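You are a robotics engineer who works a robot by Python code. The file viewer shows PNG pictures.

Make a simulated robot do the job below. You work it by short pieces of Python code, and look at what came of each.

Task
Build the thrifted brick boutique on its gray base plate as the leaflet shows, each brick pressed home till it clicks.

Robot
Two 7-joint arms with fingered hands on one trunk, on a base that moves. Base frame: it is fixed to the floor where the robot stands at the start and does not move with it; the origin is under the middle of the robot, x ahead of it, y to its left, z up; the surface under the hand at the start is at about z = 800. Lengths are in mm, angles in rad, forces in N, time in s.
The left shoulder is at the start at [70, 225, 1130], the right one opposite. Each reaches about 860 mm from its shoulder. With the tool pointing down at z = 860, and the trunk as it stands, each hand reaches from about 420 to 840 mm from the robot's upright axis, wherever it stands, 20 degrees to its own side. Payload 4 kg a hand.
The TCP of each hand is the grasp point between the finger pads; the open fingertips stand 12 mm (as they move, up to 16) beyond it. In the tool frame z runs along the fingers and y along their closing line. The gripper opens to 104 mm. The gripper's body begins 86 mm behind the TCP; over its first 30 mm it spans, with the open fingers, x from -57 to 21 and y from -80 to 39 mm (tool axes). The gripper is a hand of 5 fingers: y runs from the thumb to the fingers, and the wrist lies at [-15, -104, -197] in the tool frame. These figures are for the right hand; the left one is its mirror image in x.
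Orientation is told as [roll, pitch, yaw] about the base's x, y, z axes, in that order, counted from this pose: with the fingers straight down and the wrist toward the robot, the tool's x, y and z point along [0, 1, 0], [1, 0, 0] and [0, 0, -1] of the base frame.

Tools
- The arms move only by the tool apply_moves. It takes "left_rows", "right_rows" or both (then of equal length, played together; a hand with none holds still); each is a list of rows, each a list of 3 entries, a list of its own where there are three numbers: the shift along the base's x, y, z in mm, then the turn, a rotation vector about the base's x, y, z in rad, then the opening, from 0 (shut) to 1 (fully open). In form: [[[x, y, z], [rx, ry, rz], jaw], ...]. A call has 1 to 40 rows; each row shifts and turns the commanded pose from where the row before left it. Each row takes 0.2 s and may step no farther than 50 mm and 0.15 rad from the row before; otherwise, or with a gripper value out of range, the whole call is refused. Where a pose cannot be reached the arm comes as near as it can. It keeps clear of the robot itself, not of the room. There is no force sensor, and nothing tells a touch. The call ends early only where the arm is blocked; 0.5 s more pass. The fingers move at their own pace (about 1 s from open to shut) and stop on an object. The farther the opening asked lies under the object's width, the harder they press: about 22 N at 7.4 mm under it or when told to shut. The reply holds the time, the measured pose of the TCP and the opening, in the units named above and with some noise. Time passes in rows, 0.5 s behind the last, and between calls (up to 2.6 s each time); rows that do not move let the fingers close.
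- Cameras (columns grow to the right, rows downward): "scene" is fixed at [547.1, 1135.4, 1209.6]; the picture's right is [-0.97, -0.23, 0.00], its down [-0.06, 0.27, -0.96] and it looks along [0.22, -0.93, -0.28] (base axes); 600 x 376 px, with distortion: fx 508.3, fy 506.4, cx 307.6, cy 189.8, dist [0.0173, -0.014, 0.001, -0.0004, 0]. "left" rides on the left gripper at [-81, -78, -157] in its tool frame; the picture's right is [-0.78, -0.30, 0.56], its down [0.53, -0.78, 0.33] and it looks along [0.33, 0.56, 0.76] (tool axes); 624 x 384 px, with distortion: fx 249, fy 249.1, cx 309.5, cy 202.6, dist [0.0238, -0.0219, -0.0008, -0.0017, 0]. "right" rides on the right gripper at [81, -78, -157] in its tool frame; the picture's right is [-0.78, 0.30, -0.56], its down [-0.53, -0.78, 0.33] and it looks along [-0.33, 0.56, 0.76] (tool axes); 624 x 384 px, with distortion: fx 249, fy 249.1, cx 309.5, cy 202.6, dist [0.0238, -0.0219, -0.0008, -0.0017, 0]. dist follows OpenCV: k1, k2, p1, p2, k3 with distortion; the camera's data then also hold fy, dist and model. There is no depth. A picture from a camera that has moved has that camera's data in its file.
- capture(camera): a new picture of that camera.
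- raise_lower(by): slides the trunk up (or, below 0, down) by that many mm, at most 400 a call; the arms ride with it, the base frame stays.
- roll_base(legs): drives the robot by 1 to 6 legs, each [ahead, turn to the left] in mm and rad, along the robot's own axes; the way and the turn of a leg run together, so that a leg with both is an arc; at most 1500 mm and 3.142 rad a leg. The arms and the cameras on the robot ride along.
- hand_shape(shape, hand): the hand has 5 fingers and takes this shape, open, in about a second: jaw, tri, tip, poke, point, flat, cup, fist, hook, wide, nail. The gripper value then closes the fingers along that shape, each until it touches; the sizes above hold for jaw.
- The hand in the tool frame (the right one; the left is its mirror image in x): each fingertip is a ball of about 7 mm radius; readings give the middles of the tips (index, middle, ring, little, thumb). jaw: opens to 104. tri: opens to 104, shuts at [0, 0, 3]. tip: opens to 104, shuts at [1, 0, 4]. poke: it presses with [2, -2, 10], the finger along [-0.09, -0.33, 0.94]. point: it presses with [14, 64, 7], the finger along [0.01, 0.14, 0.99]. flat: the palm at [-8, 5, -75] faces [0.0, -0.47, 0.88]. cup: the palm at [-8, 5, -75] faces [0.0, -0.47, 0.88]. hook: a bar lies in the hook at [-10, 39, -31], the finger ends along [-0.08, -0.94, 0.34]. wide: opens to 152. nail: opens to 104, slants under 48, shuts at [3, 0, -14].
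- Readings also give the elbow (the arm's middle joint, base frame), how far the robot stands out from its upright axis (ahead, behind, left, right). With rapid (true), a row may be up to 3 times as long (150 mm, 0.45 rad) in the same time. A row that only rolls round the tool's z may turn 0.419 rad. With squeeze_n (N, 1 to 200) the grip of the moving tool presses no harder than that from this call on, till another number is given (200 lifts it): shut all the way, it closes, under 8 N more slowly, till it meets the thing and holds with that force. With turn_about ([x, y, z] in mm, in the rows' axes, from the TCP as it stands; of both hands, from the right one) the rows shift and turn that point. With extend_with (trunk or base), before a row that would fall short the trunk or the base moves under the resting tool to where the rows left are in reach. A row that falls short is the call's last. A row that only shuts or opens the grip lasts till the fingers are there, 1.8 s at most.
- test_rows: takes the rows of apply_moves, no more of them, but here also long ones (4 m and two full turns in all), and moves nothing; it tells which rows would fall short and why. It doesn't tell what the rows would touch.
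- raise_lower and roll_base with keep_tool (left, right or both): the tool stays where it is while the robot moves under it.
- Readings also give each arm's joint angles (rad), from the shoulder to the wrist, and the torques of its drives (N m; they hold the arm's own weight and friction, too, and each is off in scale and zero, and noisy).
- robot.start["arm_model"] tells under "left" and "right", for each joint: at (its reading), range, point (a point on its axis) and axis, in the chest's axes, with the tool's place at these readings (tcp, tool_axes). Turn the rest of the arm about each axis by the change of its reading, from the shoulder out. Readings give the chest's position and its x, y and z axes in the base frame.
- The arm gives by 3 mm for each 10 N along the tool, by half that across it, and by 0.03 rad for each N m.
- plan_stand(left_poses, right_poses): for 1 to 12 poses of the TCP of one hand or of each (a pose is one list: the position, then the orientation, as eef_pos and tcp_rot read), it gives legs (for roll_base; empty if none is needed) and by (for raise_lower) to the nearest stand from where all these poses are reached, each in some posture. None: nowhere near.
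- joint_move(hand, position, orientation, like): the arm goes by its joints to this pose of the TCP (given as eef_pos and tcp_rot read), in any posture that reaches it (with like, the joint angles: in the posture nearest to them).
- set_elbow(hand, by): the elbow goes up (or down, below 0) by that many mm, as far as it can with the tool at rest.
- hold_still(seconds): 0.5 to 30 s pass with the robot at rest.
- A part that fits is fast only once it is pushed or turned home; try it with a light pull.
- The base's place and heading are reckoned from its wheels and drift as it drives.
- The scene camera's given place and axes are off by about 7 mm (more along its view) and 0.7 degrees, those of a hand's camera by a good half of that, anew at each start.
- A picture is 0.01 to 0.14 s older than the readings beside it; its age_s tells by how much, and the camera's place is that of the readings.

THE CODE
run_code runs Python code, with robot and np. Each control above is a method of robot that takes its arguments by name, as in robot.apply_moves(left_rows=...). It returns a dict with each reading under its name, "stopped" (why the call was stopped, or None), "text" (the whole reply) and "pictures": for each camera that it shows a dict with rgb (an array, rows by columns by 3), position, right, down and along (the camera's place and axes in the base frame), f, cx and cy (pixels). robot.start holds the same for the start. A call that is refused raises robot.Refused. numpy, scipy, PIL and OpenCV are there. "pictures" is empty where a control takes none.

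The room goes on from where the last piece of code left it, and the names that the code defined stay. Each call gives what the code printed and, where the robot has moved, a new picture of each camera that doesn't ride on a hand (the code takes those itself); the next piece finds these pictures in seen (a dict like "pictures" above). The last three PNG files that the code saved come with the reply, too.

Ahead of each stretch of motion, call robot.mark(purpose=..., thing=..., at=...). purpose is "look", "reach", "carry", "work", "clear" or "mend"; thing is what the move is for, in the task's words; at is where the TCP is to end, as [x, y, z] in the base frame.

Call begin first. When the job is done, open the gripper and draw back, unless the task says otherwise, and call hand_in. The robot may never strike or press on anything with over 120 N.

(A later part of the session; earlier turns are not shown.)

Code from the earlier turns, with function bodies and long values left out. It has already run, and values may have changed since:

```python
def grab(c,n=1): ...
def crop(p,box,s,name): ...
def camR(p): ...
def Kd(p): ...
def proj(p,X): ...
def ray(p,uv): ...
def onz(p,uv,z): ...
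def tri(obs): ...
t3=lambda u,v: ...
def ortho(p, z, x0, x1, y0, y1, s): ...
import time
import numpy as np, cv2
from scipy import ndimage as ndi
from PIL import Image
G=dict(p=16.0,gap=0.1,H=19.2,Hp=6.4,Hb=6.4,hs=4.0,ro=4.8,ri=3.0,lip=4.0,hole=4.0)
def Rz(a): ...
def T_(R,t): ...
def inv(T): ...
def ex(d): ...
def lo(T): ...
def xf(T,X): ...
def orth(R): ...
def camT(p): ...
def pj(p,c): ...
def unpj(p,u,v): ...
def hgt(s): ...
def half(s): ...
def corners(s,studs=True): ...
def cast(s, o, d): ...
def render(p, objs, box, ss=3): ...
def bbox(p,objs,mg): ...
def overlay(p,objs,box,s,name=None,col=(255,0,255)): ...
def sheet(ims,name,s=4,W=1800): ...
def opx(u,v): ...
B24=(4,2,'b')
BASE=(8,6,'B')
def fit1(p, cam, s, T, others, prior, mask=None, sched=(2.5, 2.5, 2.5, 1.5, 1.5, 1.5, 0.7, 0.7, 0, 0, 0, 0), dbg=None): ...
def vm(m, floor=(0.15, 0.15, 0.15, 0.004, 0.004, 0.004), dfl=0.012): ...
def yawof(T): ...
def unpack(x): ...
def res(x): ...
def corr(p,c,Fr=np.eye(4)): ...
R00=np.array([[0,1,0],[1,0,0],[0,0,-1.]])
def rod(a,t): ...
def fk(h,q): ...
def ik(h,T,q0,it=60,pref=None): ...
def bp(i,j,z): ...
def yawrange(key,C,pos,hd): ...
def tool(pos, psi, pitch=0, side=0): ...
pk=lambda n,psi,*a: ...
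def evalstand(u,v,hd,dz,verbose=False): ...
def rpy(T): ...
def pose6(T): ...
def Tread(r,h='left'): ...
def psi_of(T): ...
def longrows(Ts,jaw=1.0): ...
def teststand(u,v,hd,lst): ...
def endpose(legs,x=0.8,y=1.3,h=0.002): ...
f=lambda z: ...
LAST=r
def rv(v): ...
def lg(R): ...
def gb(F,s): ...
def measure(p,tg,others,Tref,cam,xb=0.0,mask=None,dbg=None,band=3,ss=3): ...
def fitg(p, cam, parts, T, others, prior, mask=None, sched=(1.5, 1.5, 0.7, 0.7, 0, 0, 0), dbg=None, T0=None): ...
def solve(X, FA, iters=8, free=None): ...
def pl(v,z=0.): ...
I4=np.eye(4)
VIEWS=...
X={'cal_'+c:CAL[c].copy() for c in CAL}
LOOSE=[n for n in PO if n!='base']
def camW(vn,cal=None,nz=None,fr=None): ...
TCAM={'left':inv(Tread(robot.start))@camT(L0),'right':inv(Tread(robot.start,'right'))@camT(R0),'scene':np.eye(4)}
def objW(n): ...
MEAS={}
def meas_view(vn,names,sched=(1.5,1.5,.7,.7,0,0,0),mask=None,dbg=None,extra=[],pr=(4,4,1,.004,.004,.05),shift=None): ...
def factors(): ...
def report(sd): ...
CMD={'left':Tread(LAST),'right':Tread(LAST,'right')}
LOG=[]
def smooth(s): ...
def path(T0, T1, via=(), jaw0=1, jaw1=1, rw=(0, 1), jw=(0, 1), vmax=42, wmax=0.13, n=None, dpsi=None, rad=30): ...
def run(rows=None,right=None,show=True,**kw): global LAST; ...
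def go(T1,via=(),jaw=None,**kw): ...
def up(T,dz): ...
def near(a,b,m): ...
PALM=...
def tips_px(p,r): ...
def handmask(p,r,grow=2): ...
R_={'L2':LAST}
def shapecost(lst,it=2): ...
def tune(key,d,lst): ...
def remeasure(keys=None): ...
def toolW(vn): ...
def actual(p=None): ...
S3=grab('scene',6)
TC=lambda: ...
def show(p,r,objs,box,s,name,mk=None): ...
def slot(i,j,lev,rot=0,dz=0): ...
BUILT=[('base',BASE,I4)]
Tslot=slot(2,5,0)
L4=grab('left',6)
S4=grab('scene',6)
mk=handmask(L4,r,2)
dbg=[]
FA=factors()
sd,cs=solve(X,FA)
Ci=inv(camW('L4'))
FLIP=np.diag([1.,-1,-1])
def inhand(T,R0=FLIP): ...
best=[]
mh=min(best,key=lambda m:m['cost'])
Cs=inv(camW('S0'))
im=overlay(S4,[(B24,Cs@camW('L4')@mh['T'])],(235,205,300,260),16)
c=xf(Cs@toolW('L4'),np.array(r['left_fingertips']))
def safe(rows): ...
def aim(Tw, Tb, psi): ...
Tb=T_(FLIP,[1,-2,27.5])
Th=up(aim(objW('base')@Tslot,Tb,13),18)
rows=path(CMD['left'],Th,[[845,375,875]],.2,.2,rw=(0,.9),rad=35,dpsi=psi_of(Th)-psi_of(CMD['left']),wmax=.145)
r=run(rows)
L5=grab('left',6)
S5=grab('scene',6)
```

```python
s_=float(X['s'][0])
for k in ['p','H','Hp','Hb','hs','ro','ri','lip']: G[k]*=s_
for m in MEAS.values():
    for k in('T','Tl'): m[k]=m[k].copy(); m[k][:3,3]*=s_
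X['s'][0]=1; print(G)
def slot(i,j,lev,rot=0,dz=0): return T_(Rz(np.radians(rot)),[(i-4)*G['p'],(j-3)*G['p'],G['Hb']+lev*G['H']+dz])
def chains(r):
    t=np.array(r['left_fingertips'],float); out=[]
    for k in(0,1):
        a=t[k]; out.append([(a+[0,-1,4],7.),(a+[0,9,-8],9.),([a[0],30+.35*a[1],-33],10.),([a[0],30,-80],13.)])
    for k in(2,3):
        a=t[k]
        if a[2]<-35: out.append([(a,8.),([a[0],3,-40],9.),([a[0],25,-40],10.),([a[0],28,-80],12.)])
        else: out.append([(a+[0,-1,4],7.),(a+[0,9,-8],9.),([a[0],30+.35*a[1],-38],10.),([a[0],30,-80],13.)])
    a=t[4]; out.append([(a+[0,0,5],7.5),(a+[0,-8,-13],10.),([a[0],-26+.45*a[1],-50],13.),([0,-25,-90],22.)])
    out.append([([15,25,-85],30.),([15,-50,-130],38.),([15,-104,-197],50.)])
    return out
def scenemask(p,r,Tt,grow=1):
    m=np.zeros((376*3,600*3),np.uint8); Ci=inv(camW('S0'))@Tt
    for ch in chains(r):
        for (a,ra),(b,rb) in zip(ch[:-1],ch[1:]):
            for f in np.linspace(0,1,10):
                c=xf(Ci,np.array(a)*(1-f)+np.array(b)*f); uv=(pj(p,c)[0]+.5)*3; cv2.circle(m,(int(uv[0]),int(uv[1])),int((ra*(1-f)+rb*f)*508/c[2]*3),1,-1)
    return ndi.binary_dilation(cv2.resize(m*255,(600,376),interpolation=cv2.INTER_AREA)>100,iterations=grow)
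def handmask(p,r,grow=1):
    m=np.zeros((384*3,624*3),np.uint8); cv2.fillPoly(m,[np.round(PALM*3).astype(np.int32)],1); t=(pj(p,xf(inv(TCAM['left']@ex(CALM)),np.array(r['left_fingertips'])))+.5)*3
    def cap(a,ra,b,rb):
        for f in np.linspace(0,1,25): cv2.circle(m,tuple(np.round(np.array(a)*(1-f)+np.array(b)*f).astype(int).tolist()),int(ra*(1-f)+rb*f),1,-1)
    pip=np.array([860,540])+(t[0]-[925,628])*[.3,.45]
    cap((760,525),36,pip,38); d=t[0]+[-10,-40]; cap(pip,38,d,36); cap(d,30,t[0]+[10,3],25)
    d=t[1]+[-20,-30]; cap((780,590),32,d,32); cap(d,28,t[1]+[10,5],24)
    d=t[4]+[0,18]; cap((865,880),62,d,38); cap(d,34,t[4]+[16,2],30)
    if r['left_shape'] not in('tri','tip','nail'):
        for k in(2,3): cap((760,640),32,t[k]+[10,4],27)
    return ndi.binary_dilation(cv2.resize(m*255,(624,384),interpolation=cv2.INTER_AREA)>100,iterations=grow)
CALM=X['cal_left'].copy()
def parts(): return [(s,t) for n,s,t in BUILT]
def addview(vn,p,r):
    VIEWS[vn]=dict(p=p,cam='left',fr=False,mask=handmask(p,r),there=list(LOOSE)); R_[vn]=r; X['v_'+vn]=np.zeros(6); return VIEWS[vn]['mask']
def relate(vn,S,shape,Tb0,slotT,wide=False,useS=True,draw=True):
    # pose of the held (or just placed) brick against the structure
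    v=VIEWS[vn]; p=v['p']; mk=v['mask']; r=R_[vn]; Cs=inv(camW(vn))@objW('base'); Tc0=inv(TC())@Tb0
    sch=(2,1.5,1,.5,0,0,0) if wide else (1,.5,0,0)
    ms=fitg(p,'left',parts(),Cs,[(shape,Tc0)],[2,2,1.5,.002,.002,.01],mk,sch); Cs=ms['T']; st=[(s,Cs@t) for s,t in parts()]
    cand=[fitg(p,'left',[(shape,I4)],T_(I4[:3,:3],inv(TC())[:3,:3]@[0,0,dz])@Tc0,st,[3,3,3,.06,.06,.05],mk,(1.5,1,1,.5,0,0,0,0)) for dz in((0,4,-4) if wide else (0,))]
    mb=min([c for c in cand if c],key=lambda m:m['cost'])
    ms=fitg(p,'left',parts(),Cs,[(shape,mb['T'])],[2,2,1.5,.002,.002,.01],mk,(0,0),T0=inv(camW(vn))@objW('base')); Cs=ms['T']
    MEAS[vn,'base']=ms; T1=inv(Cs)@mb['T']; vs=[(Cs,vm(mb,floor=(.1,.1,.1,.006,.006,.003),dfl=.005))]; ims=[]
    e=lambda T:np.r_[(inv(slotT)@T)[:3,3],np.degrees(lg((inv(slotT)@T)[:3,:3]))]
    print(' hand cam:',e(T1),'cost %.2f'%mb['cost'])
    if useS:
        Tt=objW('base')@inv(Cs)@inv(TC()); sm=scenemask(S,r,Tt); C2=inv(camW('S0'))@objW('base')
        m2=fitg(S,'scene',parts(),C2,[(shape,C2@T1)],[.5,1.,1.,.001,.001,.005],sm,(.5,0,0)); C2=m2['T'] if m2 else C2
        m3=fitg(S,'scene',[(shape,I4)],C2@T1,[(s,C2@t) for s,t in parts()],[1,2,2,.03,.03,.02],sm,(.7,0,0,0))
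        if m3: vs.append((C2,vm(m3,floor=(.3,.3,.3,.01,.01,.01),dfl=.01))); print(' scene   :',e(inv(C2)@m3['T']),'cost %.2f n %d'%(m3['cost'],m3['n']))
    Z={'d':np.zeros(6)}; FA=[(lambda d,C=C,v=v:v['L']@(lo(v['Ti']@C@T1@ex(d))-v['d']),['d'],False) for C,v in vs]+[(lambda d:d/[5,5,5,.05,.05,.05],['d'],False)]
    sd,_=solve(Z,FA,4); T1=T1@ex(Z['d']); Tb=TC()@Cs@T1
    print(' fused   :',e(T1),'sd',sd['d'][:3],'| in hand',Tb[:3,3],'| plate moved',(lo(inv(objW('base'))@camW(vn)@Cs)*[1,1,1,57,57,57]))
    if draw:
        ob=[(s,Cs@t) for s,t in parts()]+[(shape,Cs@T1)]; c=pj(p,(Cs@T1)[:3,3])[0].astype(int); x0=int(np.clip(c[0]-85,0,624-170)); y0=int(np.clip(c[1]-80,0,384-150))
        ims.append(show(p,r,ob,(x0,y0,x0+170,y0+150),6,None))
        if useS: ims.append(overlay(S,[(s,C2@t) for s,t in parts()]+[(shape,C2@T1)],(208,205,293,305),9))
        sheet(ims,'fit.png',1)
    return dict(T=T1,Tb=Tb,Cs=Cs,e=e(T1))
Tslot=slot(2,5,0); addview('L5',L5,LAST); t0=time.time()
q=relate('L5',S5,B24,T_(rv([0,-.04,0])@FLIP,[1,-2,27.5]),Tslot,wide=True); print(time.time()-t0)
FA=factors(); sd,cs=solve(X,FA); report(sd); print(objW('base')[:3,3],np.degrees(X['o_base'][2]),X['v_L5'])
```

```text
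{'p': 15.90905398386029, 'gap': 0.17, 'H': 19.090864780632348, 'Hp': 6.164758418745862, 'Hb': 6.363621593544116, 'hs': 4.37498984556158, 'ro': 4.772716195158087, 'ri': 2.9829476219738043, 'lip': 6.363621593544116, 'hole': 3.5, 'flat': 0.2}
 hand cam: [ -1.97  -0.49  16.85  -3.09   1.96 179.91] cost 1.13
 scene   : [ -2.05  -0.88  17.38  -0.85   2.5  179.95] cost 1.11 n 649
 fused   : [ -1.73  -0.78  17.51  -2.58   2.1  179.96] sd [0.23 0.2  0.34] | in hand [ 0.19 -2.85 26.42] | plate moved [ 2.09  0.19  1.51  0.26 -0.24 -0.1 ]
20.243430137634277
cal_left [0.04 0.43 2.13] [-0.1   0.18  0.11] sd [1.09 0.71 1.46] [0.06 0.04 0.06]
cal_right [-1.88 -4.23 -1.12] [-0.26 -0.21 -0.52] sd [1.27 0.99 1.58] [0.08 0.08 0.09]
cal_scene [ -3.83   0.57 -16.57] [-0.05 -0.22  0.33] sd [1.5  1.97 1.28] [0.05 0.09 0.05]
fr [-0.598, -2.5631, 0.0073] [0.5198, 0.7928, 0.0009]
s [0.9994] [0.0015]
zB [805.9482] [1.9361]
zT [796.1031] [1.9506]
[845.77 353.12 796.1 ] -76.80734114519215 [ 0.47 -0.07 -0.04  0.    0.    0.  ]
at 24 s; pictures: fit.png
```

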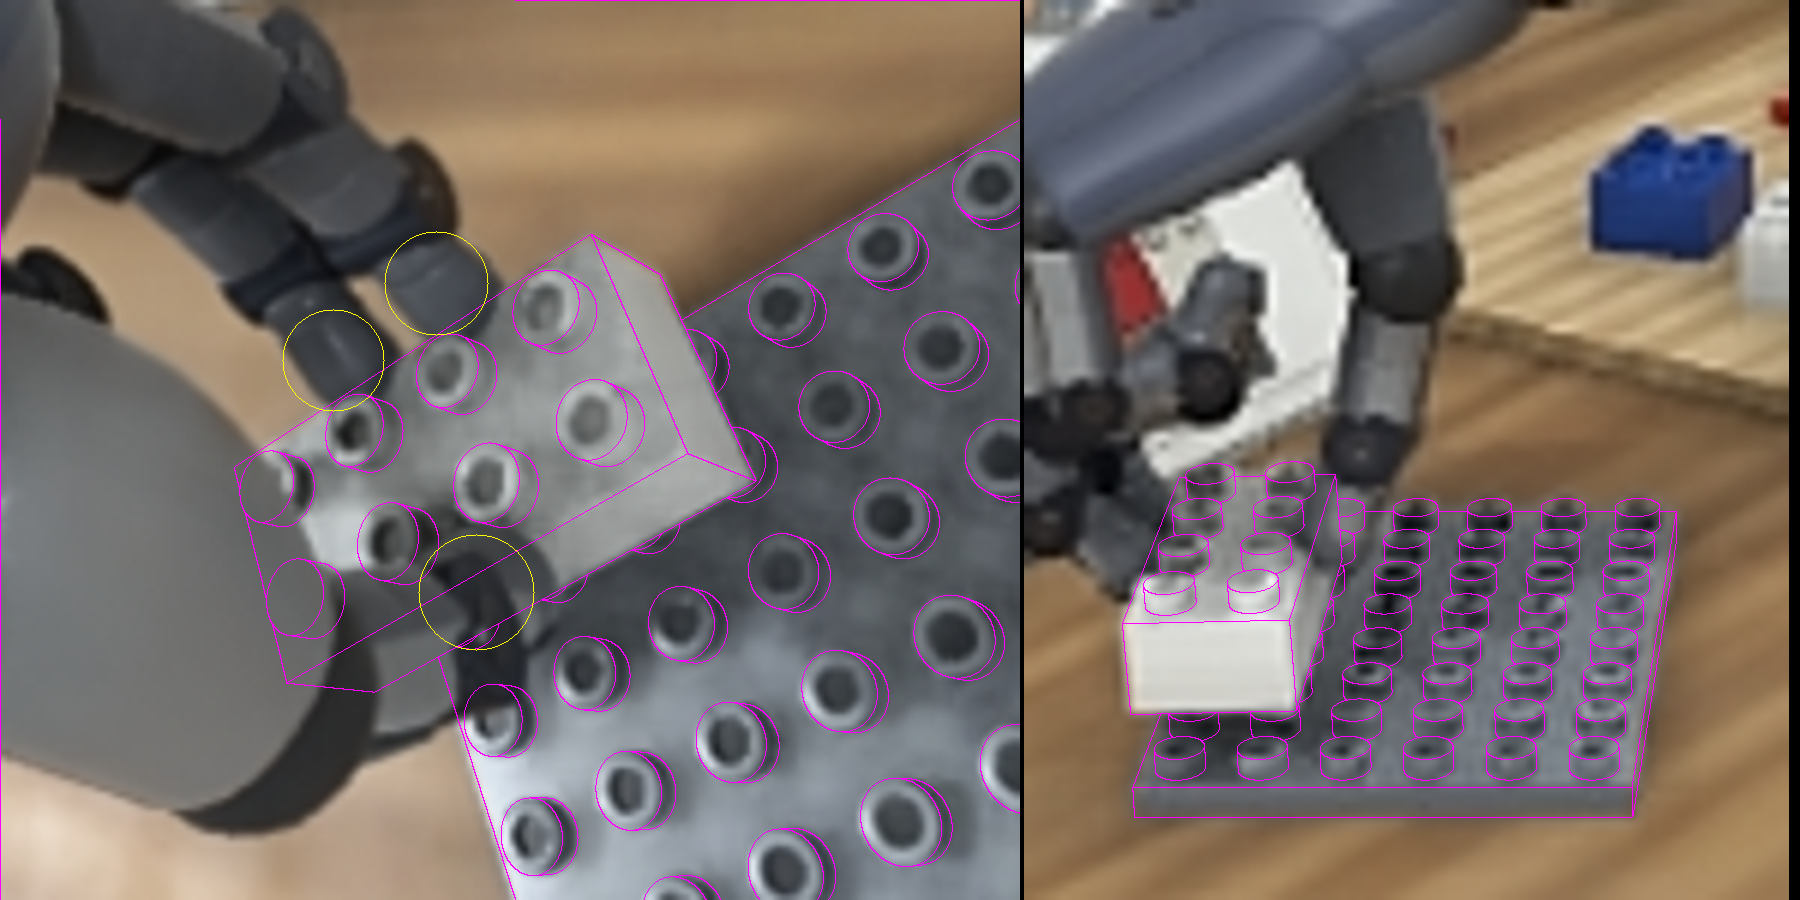

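```python
def err6(T,sl): D=inv(sl)@T; return np.r_[D[:3,3],np.degrees(lg(D[:3,:3]))]
def target(q,sl,dz,tilt=1.):
    Wb=objW('base'); cur=Wb@q['T']; D=inv(sl)@q['T']; w=lg(D[:3,:3])
    new=Wb@sl@T_(rv([w[0]*(1-tilt),w[1]*(1-tilt),0]),[0,0,dz]); Tt=cur@inv(q['Tb']); Tn=new@inv(q['Tb'])
    return T_(Tn[:3,:3]@Tt[:3,:3].T@CMD['left'][:3,:3],CMD['left'][:3,3]+Tn[:3,3]-Tt[:3,3])
Tslot=slot(2,5,0,180); print(err6(q['T'],Tslot))
T1=target(q,Tslot,7); T2=up(T1,-7)
rows=path(CMD['left'],T1,jaw0=.2,jaw1=.2,n=2)+path(T1,T2,jaw0=.2,jaw1=.2,n=3)
robot.mark(purpose='carry',thing='white 2x4 brick (step 2)',at=T2[:3,3].tolist())
r=run(rows); print(r['left_fingertips'],r['left_joint torques'])
L6=grab('left',4); S6=grab('scene',4); addview('L6',L6,r)
q6=relate('L6',S6,B24,q['Tb'],Tslot,wide=True)
```

```text
[ 1.73  0.78 17.51  1.34  1.64 -0.01]
t 25.8 stopped None tcp [871.7 388.8 831.4] psi 13.3 err [-0.26 -0.42  1.12  0.14 -0.24  0.01] w 21.2 trunk 1132.7
[[-9.2, 18.0, 4.2], [9.3, 16.8, 4.6], [24.9, -7.9, -56.3], [37.0, -7.6, -63.0], [-0.2, -21.4, 3.6]] [12.42, -0.81, 5.32, -1.0, -0.6, 0.08, -0.06]
 hand cam: [ 0.9  -0.55  2.56  0.43 -0.97  0.35] cost 1.10
 scene   : [ 0.88 -0.36  3.16  0.72 -1.85  0.63] cost 1.07 n 633
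 fused   : [ 0.68 -0.29  3.14  0.54 -1.23  0.42] sd [0.25 0.22 0.34] | in hand [ 1.2  -2.94 25.29] | plate moved [-0.49 -1.    1.28  0.24 -0.26 -0.2 ]
at 26 s; pictures: scene, fit.png
```

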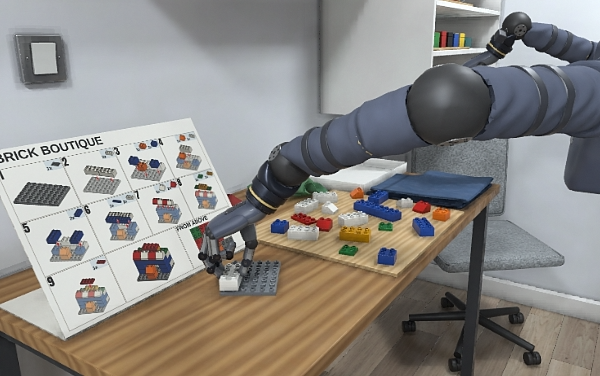

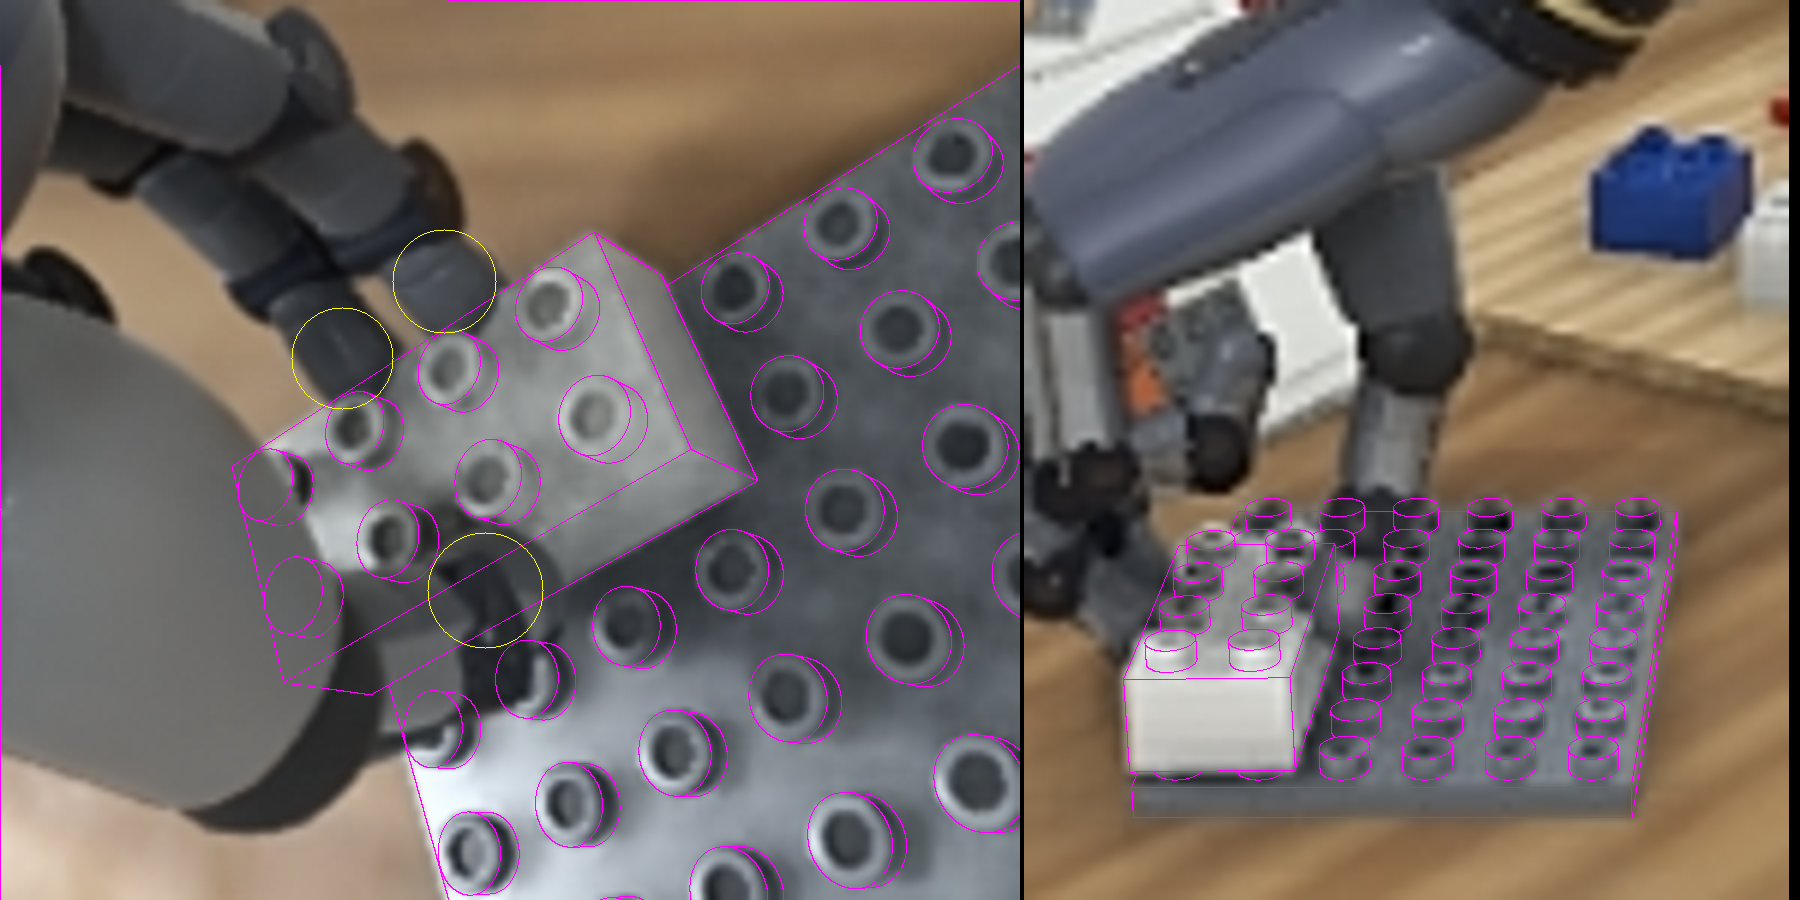

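```python
def camtcp(p): return (camT(p)@inv(TCAM['left']))[:3,3]
print(camtcp(L5),camtcp(L6))
T1=up(CMD['left'],-6); T1[:3,3]+=(objW('base')@Tslot)[:3,:3]@[-.5,.2,0]
robot.mark(purpose='work',thing='white 2x4 brick (step 2)',at=T1[:3,3].tolist())
r=run(path(CMD['left'],T1,jaw0=.2,jaw1=.2,n=3)); print(r['left_fingertips'],r['left_joint torques'])
L7=grab('left',4); S7=grab('scene',4); addview('L7',L7,r); print(camtcp(L7)-CMD['left'][:3,3])
q7=relate('L7',S7,B24,up(q6['Tb'],-2),Tslot,wide=True)
```

```text
[871.14 391.82 847.66] [871.22 390.87 832.18]
t 26.9 stopped None tcp [872.6 390.6 826.1] psi 13.5 err [ 0.73  1.91  1.82  0.16 -0.29  0.13] w 22.3 trunk 1132.7
[[-9.2, 18.3, 3.6], [7.3, 18.4, 3.4], [25.0, -6.3, -57.4], [35.9, -6.7, -65.6], [-0.2, -21.4, 3.6]] [10.65, -1.89, 4.94, -0.22, -0.21, 0.04, 0.01]
[0.01 1.48 3.46]
 hand cam: [ 0.51 -0.37  3.61 -0.01 -1.04 -0.17] cost 1.06
 scene   : [ 0.77 -0.04  2.73  0.83 -2.97  0.03] cost 1.31 n 591
 fused   : [ 0.73 -0.43  3.32  0.18 -1.43 -0.03] sd [0.23 0.21 0.34] | in hand [ 1.24 -2.46 19.51] | plate moved [ 0.57 -0.27  2.44  0.24 -0.25 -0.13]
at 27 s; pictures: scene, fit.png
```

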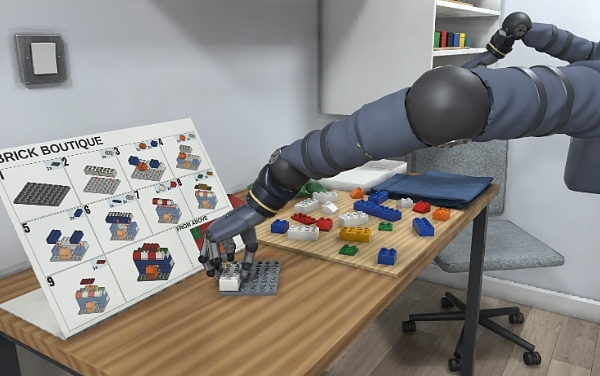

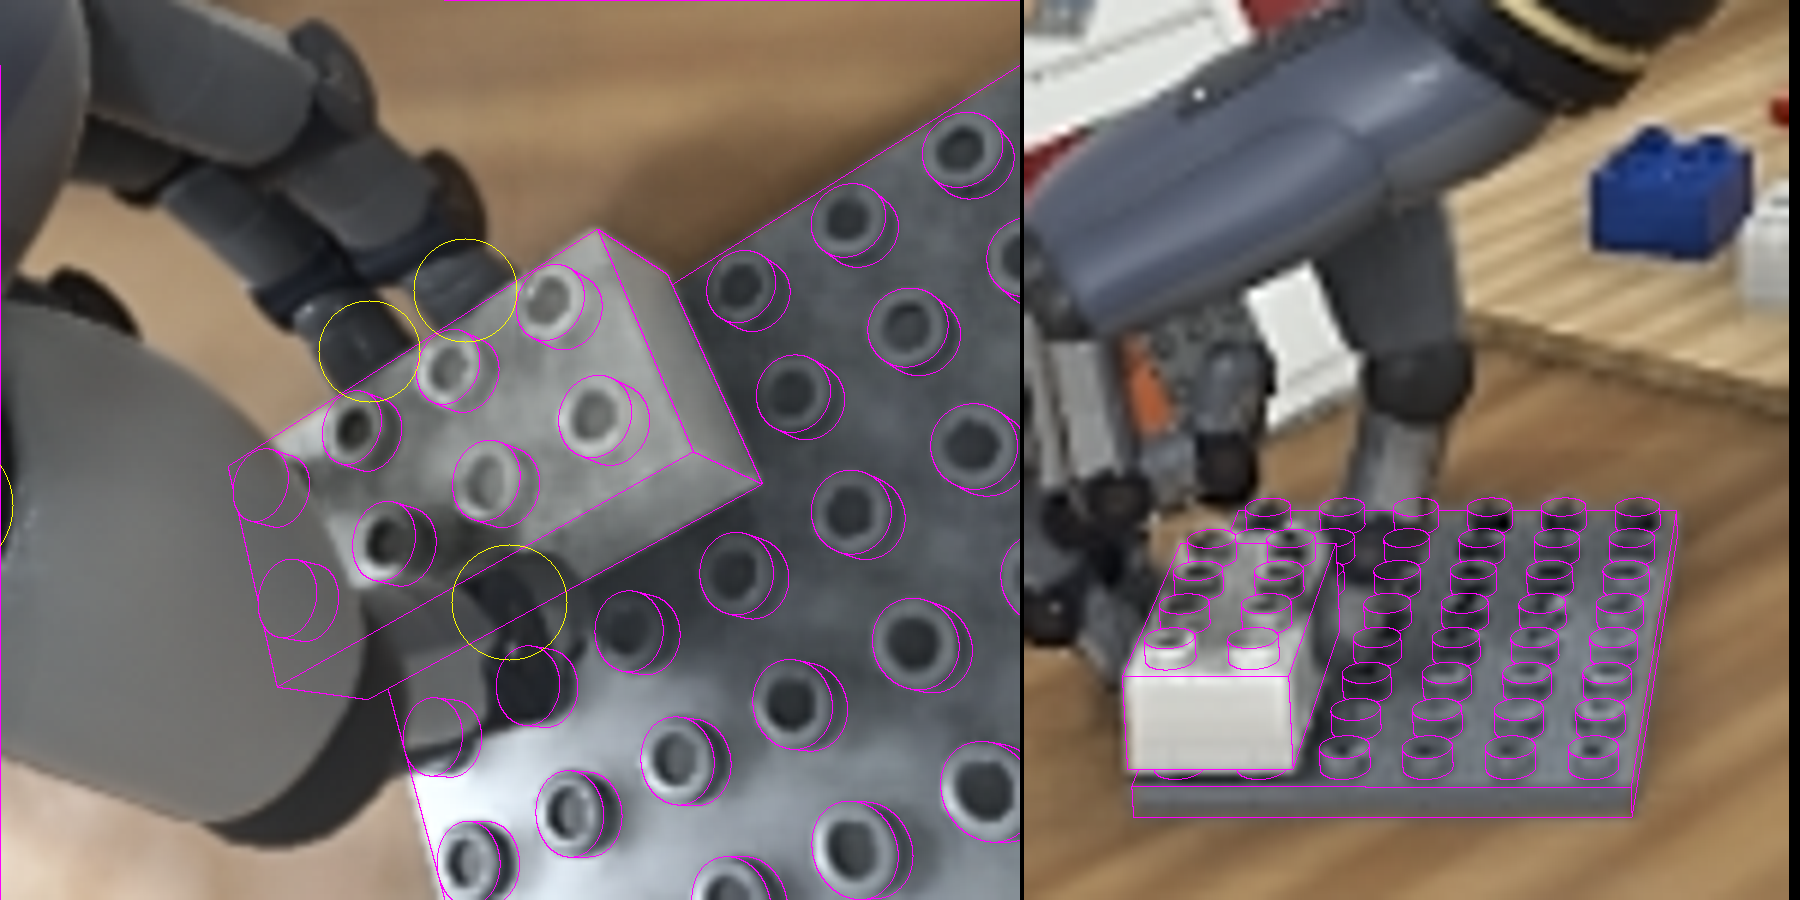

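```python
Z0=[[0,0,0],[0,0,0]]
def toolrel(vn,fit=True):
    # tool pose against the structure, from this picture
    return inv(MEAS[vn,'base']['T'])@inv(TC())
def cmd_for(Trel,vn,cmd=None):
    # command that brings the tool to Trel (in the structure's frame), judged from picture vn taken at command cmd
    cmd=CMD['left'] if cmd is None else cmd; Wb=objW('base'); Tt=Wb@toolrel(vn); Tn=Wb@Trel
    return T_(Tn[:3,:3]@Tt[:3,:3].T@cmd[:3,:3],cmd[:3,3]+Tn[:3,3]-Tt[:3,3])
for vn,k in (('L5',-3),('L6',-2),('L7',-1)): print(vn,(objW('base')@toolrel(vn))[:3,3]-LOG[k]['cmd'][:3,3])
C5=LOG[-3]['cmd']
def over(sl,psi_rel,z,dy=0,dx=0): return T_(Rz(np.radians(psi_rel))@R00,sl[:3,3]+[0,0,z])@T_(I4[:3,:3],[dx,dy,0])
top=G['H']+G['hs']
Ta=cmd_for(over(Tslot,90,top+3.3+24,-.5),'L5',C5); Tp=up(Ta,-18); print(Ta[:3,3],Tp[:3,3],psi_of(Ta))
robot.mark(purpose='work',thing='white 2x4 brick (step 2)',at=Tp[:3,3].tolist())
rows=[Z0+[.42]]+path(CMD['left'],Ta,[CMD['left'][:3,3]+[0,0,18]],.42,.42,n=3)+[Z0+[0.]]+path(Ta,Tp,jaw0=0,jaw1=0,n=4)
r=run(rows); print(r['left_fingertips'],r['left_joint torques'])
L8=grab('left',4); S8=grab('scene',4); addview('L8',L8,r)
q8=relate('L8',S8,B24,inv(over(Tslot,90,top+3.3+11,-.5))@up(Tslot,2.5),Tslot,wide=True)
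print('tool',toolrel('L8')[:3,3]-Tslot[:3,3],'minus cmd',(objW('base')@toolrel('L8'))[:3,3]-CMD['left'][:3,3])
```

```text
L5 [ 0.13  1.03 -1.36]
L6 [0.4  1.37 0.62]
L7 [0.21 2.06 1.01]
[868.87 390.22 854.6 ] [868.87 390.22 836.6 ] 13.107238101387178
t 31.8 stopped None tcp [872.  390.1 843.3] psi 13.4 err [ 3.13 -0.12  6.7   0.32 -0.68  0.3 ] w 0.0 trunk 1132.6
[[-9.5, 4.7, 3.8], [10.0, 1.1, 3.3], [25.1, -7.0, -62.0], [35.8, -7.9, -67.0], [-0.3, -0.1, 2.3]] [6.98, -2.89, 3.03, 1.37, 0.56, 0.1, 0.03]
 hand cam: [ 0.75 -0.21  1.99  5.57 -3.04  0.44] cost 0.80
 scene   : [ 0.69  0.13  3.21  3.14 -2.66 -0.14] cost 0.97 n 673
 fused   : [ 0.44  0.09  2.91  4.91 -3.05  0.36] sd [0.19 0.18 0.32] | in hand [ 0.13 -2.65 36.69] | plate moved [-0.4   0.76  0.94  0.23 -0.43  0.01]
tool [-0.18  2.13 39.63] minus cmd [2.65 1.81 5.5 ]
at 32 s; pictures: scene, fit.png
```

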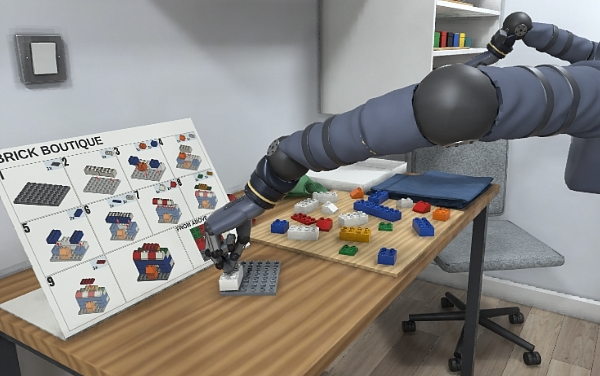

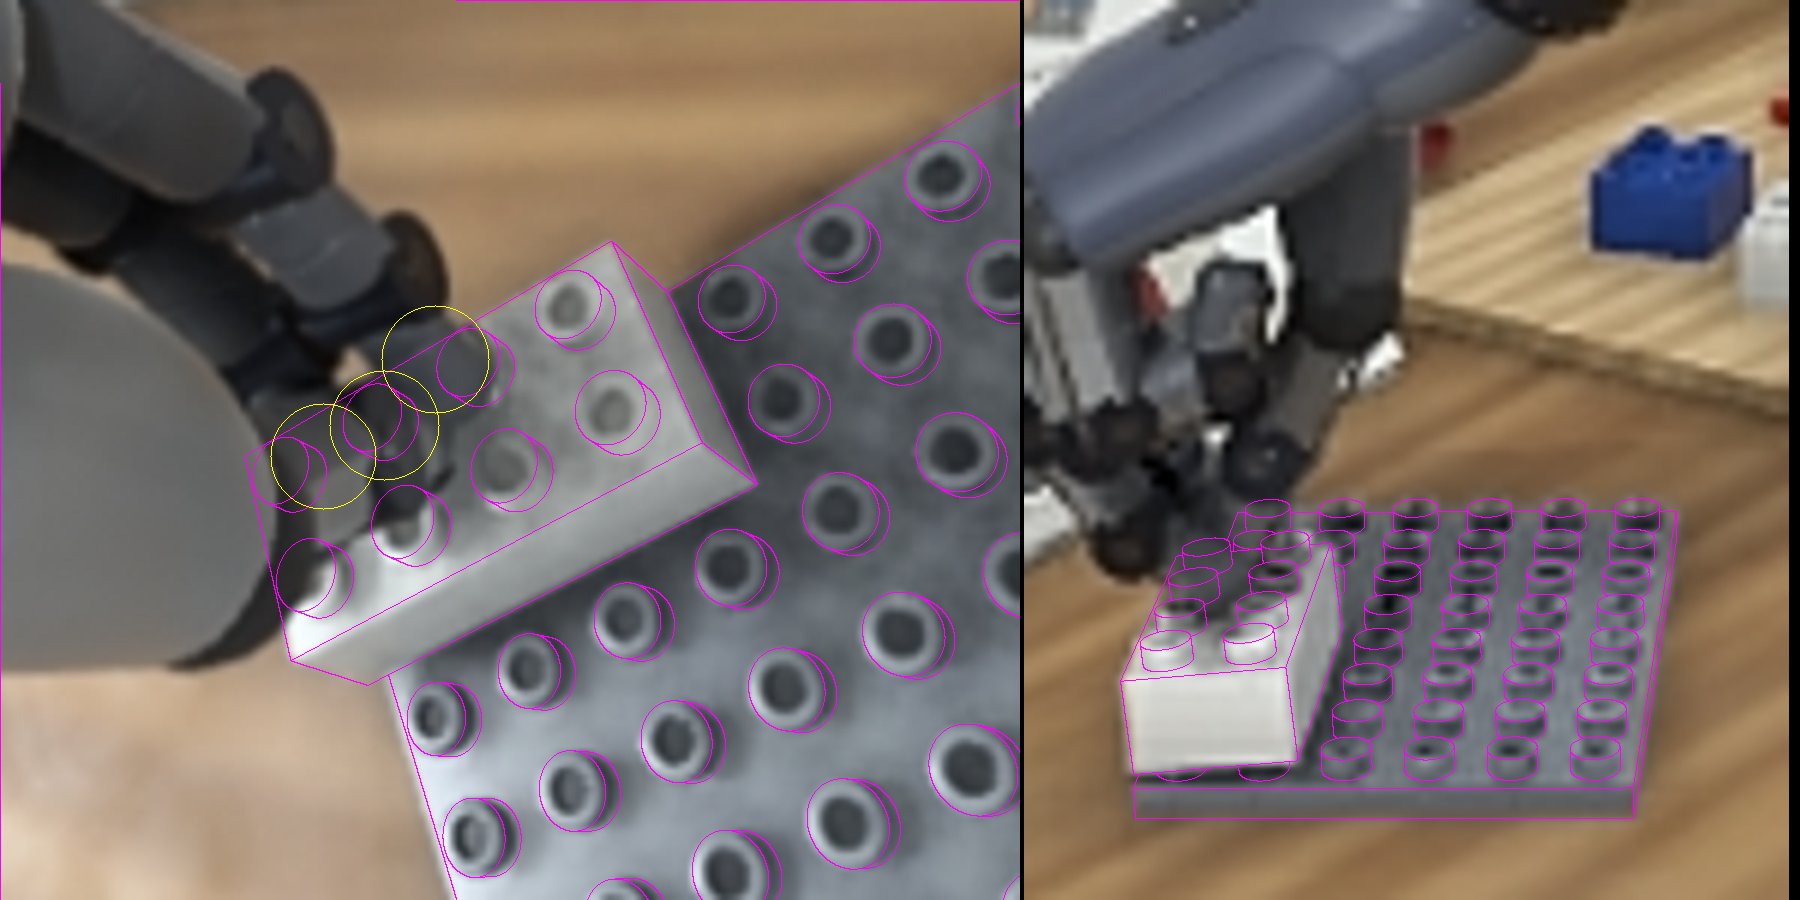

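```python
TIPZ=14.2   # TCP above the surface that the shut tips touch, in my camera frame
Ta=cmd_for(over(Tslot,90,top+3.3+TIPZ+1,-3.2),'L5',C5); Tp=up(Ta,-14); print(Ta[:3,3],Tp[:3,3])
robot.mark(purpose='work',thing='white 2x4 brick (step 2)',at=Tp[:3,3].tolist())
rows=path(CMD['left'],Ta,[CMD['left'][:3,3]+[0,0,7]],0,0,n=2)+[Z0+[0.]]+path(Ta,Tp,jaw0=0,jaw1=0,n=4)
r=run(rows); print(r['left_fingertips'],r['left_joint torques'])
L9=grab('left',4); S9=grab('scene',4); addview('L9',L9,r)
def guess(vn,Tr): return TC()@inv(camW(vn))@objW('base')@Tr
q9=relate('L9',S9,B24,guess('L9',up(Tslot,1.5)),Tslot,wide=False)
print('tool',toolrel('L9')[:3,3]-Tslot[:3,3],'minus cmd',(objW('base')@toolrel('L9'))[:3,3]-CMD['left'][:3,3])
```

```text
[866.24 389.6  845.8 ] [866.24 389.6  831.8 ]
t 33.8 stopped None tcp [867.5 388.7 841.5] psi 13.4 err [ 1.26 -0.9   9.7   0.31 -0.92  0.3 ] w 0.0 trunk 1131.5
[[-9.5, 4.7, 3.8], [9.8, 0.7, 3.6], [24.9, -4.6, -64.8], [36.5, -4.6, -70.1], [0.5, -0.1, 0.1]] [5.82, -2.88, 2.18, 1.64, 0.86, -0.11, -0.13]
 hand cam: [ 0.64  0.    2.18  5.75 -3.36  0.48] cost 0.82
 scene   : [ 0.76  0.55  2.73  4.92 -2.17  0.35] cost 1.02 n 680
 fused   : [ 0.51  0.16  2.5   5.54 -3.15  0.48] sd [0.19 0.19 0.31] | in hand [ 1.78 -1.88 36.1 ] | plate moved [-0.49 -2.18  1.32  0.16 -0.34  0.45]
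tool [ 1.3   1.11 38.63] minus cmd [4.63 0.74 9.29]
at 34 s; pictures: scene, fit.png
```

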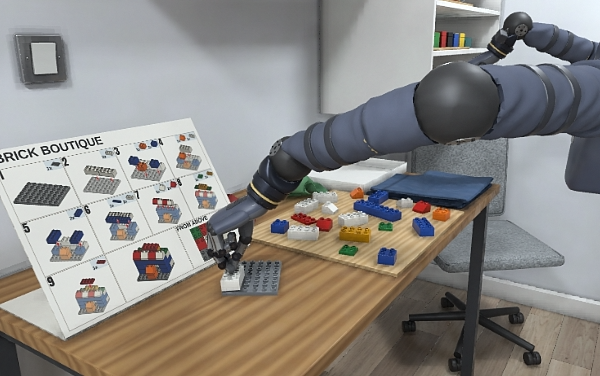

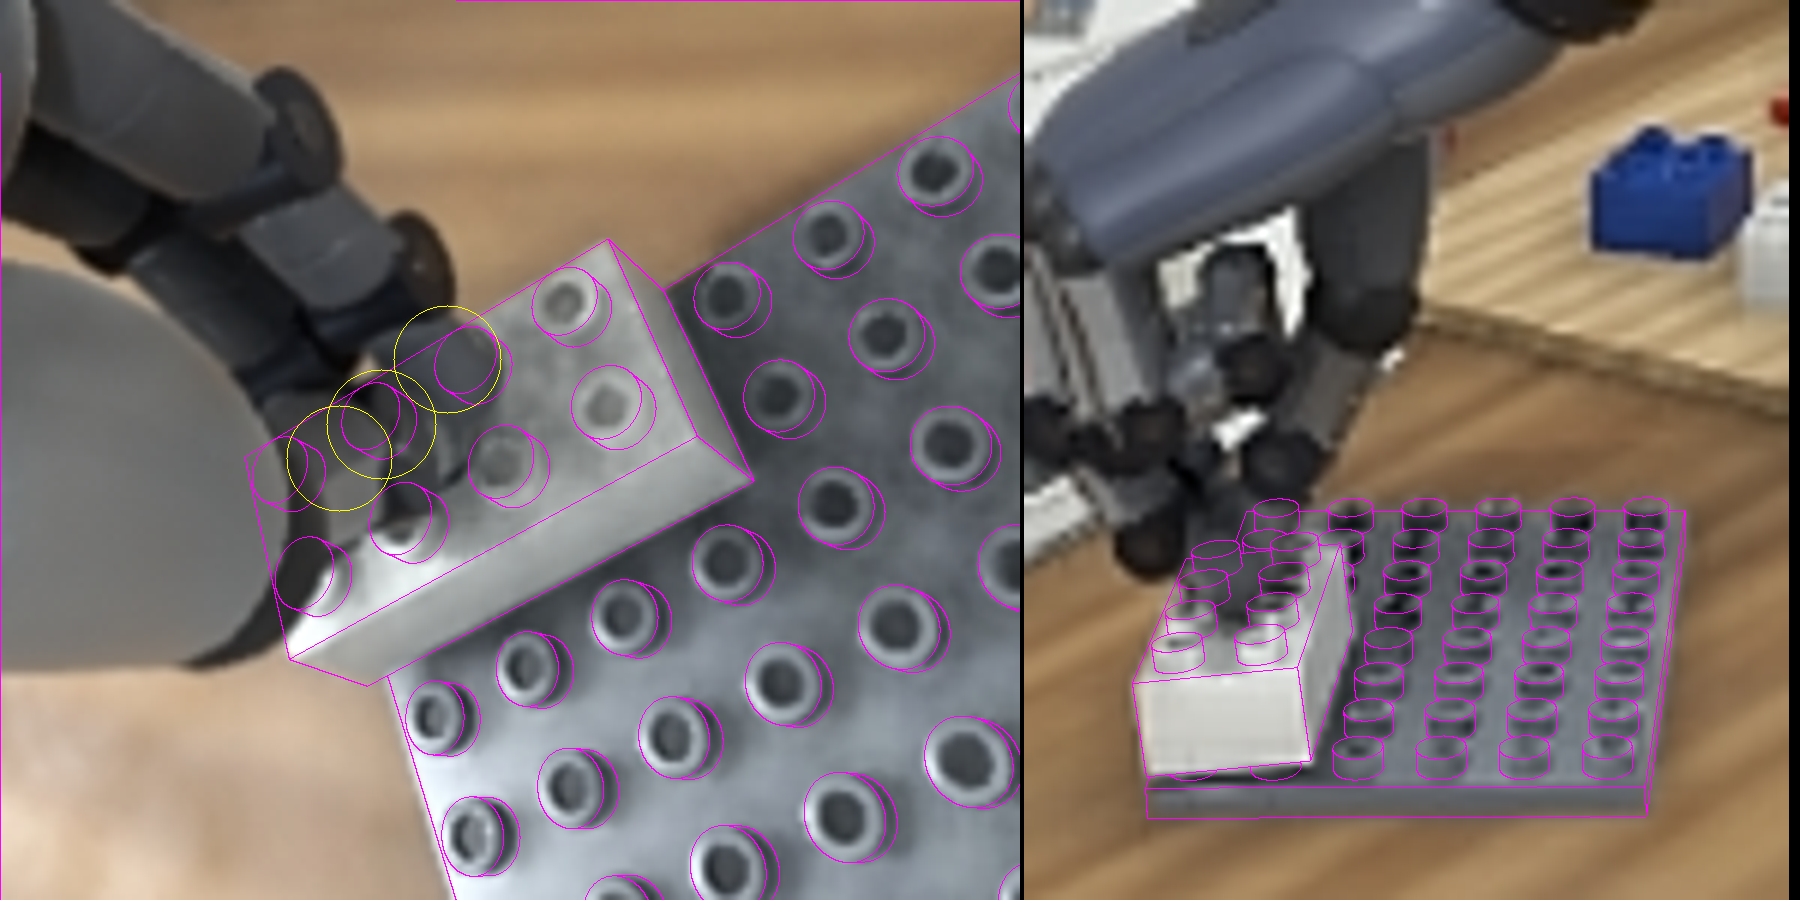

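```python
for vn in ('L6','L7','L8','L9'): pass
BAKEYS=[k for k in MEAS if k[0] not in('L7','L8','L9')]
def setplate(vn,gain=1.):
    W_=camW(vn)@MEAS[vn,'base']['T']; o=np.array([W_[0,3],W_[1,3],yawof(W_)]); X['o_base']=X['o_base']+gain*(o-X['o_base'])
OB0=X['o_base'].copy(); setplate('L9')
Tp=up(CMD['left'],-5)
robot.mark(purpose='work',thing='white 2x4 brick (step 2)',at=Tp[:3,3].tolist())
r=run(path(CMD['left'],Tp,jaw0=0,jaw1=0,n=3)); print(r['left_fingertips'],r['left_joint torques'])
L10=grab('left',4); S10=grab('scene',4); addview('L10',L10,r)
q=relate('L10',S10,B24,guess('L10',up(Tslot,1.)),Tslot,wide=False)
print('tool',toolrel('L10')[:3,3]-Tslot[:3,3],'minus cmd',(objW('base')@toolrel('L10'))[:3,3]-CMD['left'][:3,3])
```

```text
t 34.7 stopped None tcp [868.9 387.4 841.6] psi 13.2 err [ 2.66 -2.2  14.8   0.14 -1.19  0.07] w 0.0 trunk 1131.0
[[-6.7, 4.8, 3.0], [10.6, 0.1, 3.4], [24.9, -4.6, -64.8], [36.5, -4.6, -70.1], [0.5, -0.1, 0.1]] [-0.03, -1.4, -1.27, 1.75, 1.32, -0.69, -0.22]
 hand cam: [ 0.64 -0.44  0.98  4.28 -2.27  0.14] cost 0.79
 scene   : [ 0.66 -0.    2.12  4.25 -2.12 -0.1 ] cost 0.95 n 675
 fused   : [ 0.35 -0.11  1.81  4.26 -2.35  0.14] sd [0.2  0.18 0.32] | in hand [ 3.07 -2.06 36.07] | plate moved [ 0.02 -0.17  2.49  0.22 -0.23  0.02]
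tool [ 2.55  1.42 37.93] minus cmd [ 2.69 -0.22 13.6 ]
at 35 s; pictures: scene, fit.png
```

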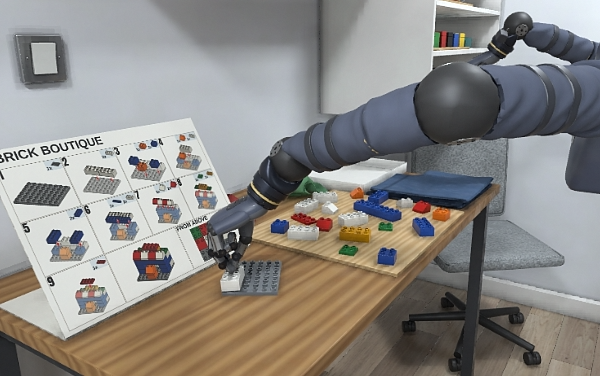

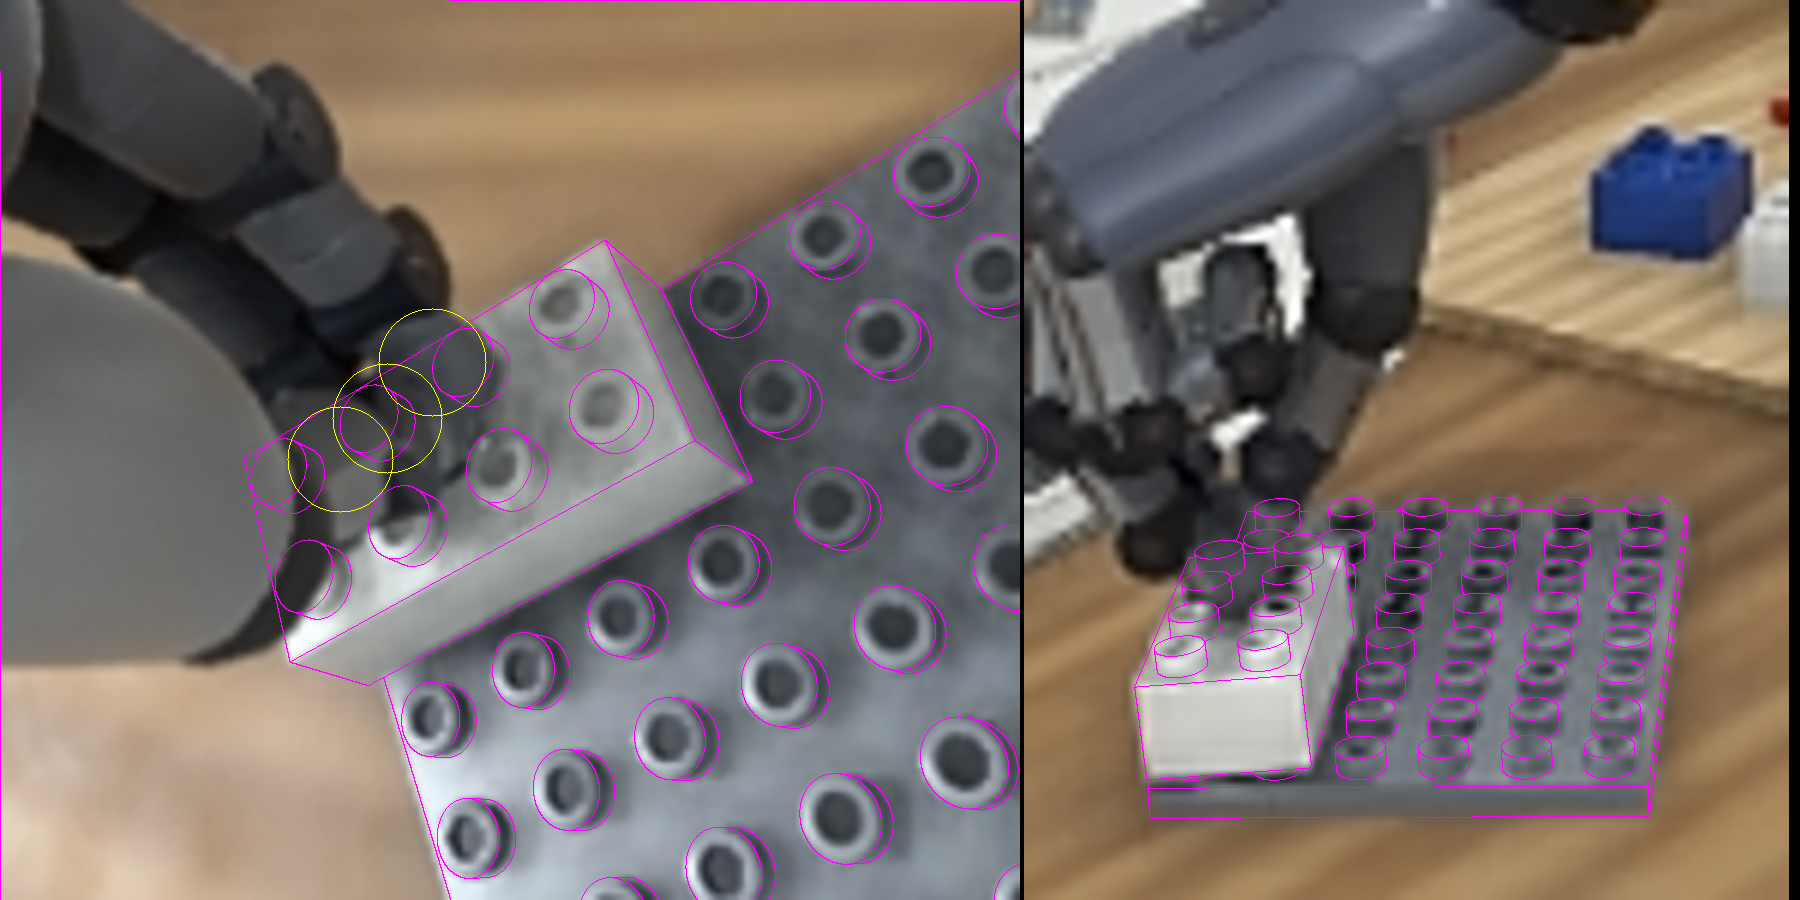

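```python
def jac(r):
    F,Ps,As=fk('left',np.array(r['left_joint angles'])); Rc=np.array(r['chest axes']).T
    return Rc@np.cross(As,F[:3,3]-Ps).T/1000
def force(r,r0):
    J=jac(r); dt=np.array(r0['left_joint torques'])-np.array(r['left_joint torques']); sg=np.array([.7,.6,.4,.3,.12,.12,.06])
    A=J.T/sg[:,None]; F=np.linalg.lstsq(A,dt/sg,rcond=None)[0]; return F,dt,J[2]
for k in ['L6','L7','L8','L9','L10']: print(k,*force(R_[k],R_['L5']))
crop(S10,(212,252,292,302),20,'a.png'); crop(L10,(270,200,400,320),10,'b.png')
```

```text
L6 [ 0.3  -0.99  2.25] [ 1.87 -1.81  0.86  0.16 -0.14  0.2   0.09] [ 0.53 -0.04  0.37 -0.07 -0.07  0.04  0.01]
L7 [1.36 0.21 4.18] [ 3.64 -0.73  1.24 -0.62 -0.53  0.24  0.02] [ 0.53 -0.03  0.37 -0.07 -0.07  0.04  0.01]
L8 [ 1.99  2.91 10.58] [ 7.31  0.27  3.15 -2.21 -1.3   0.18  0.  ] [ 0.53 -0.04  0.38 -0.06 -0.07  0.05  0.01]
L9 [ 3.73  2.67 11.87] [ 8.47  0.26  4.   -2.48 -1.6   0.39  0.16] [ 0.53 -0.04  0.38 -0.07 -0.07  0.05  0.01]
L10 [ 3.07  1.57 21.49] [14.32 -1.22  7.45 -2.59 -2.06  0.97  0.25] [ 0.53 -0.04  0.38 -0.07 -0.07  0.05  0.01]
at 35 s; pictures: a.png, b.png
```

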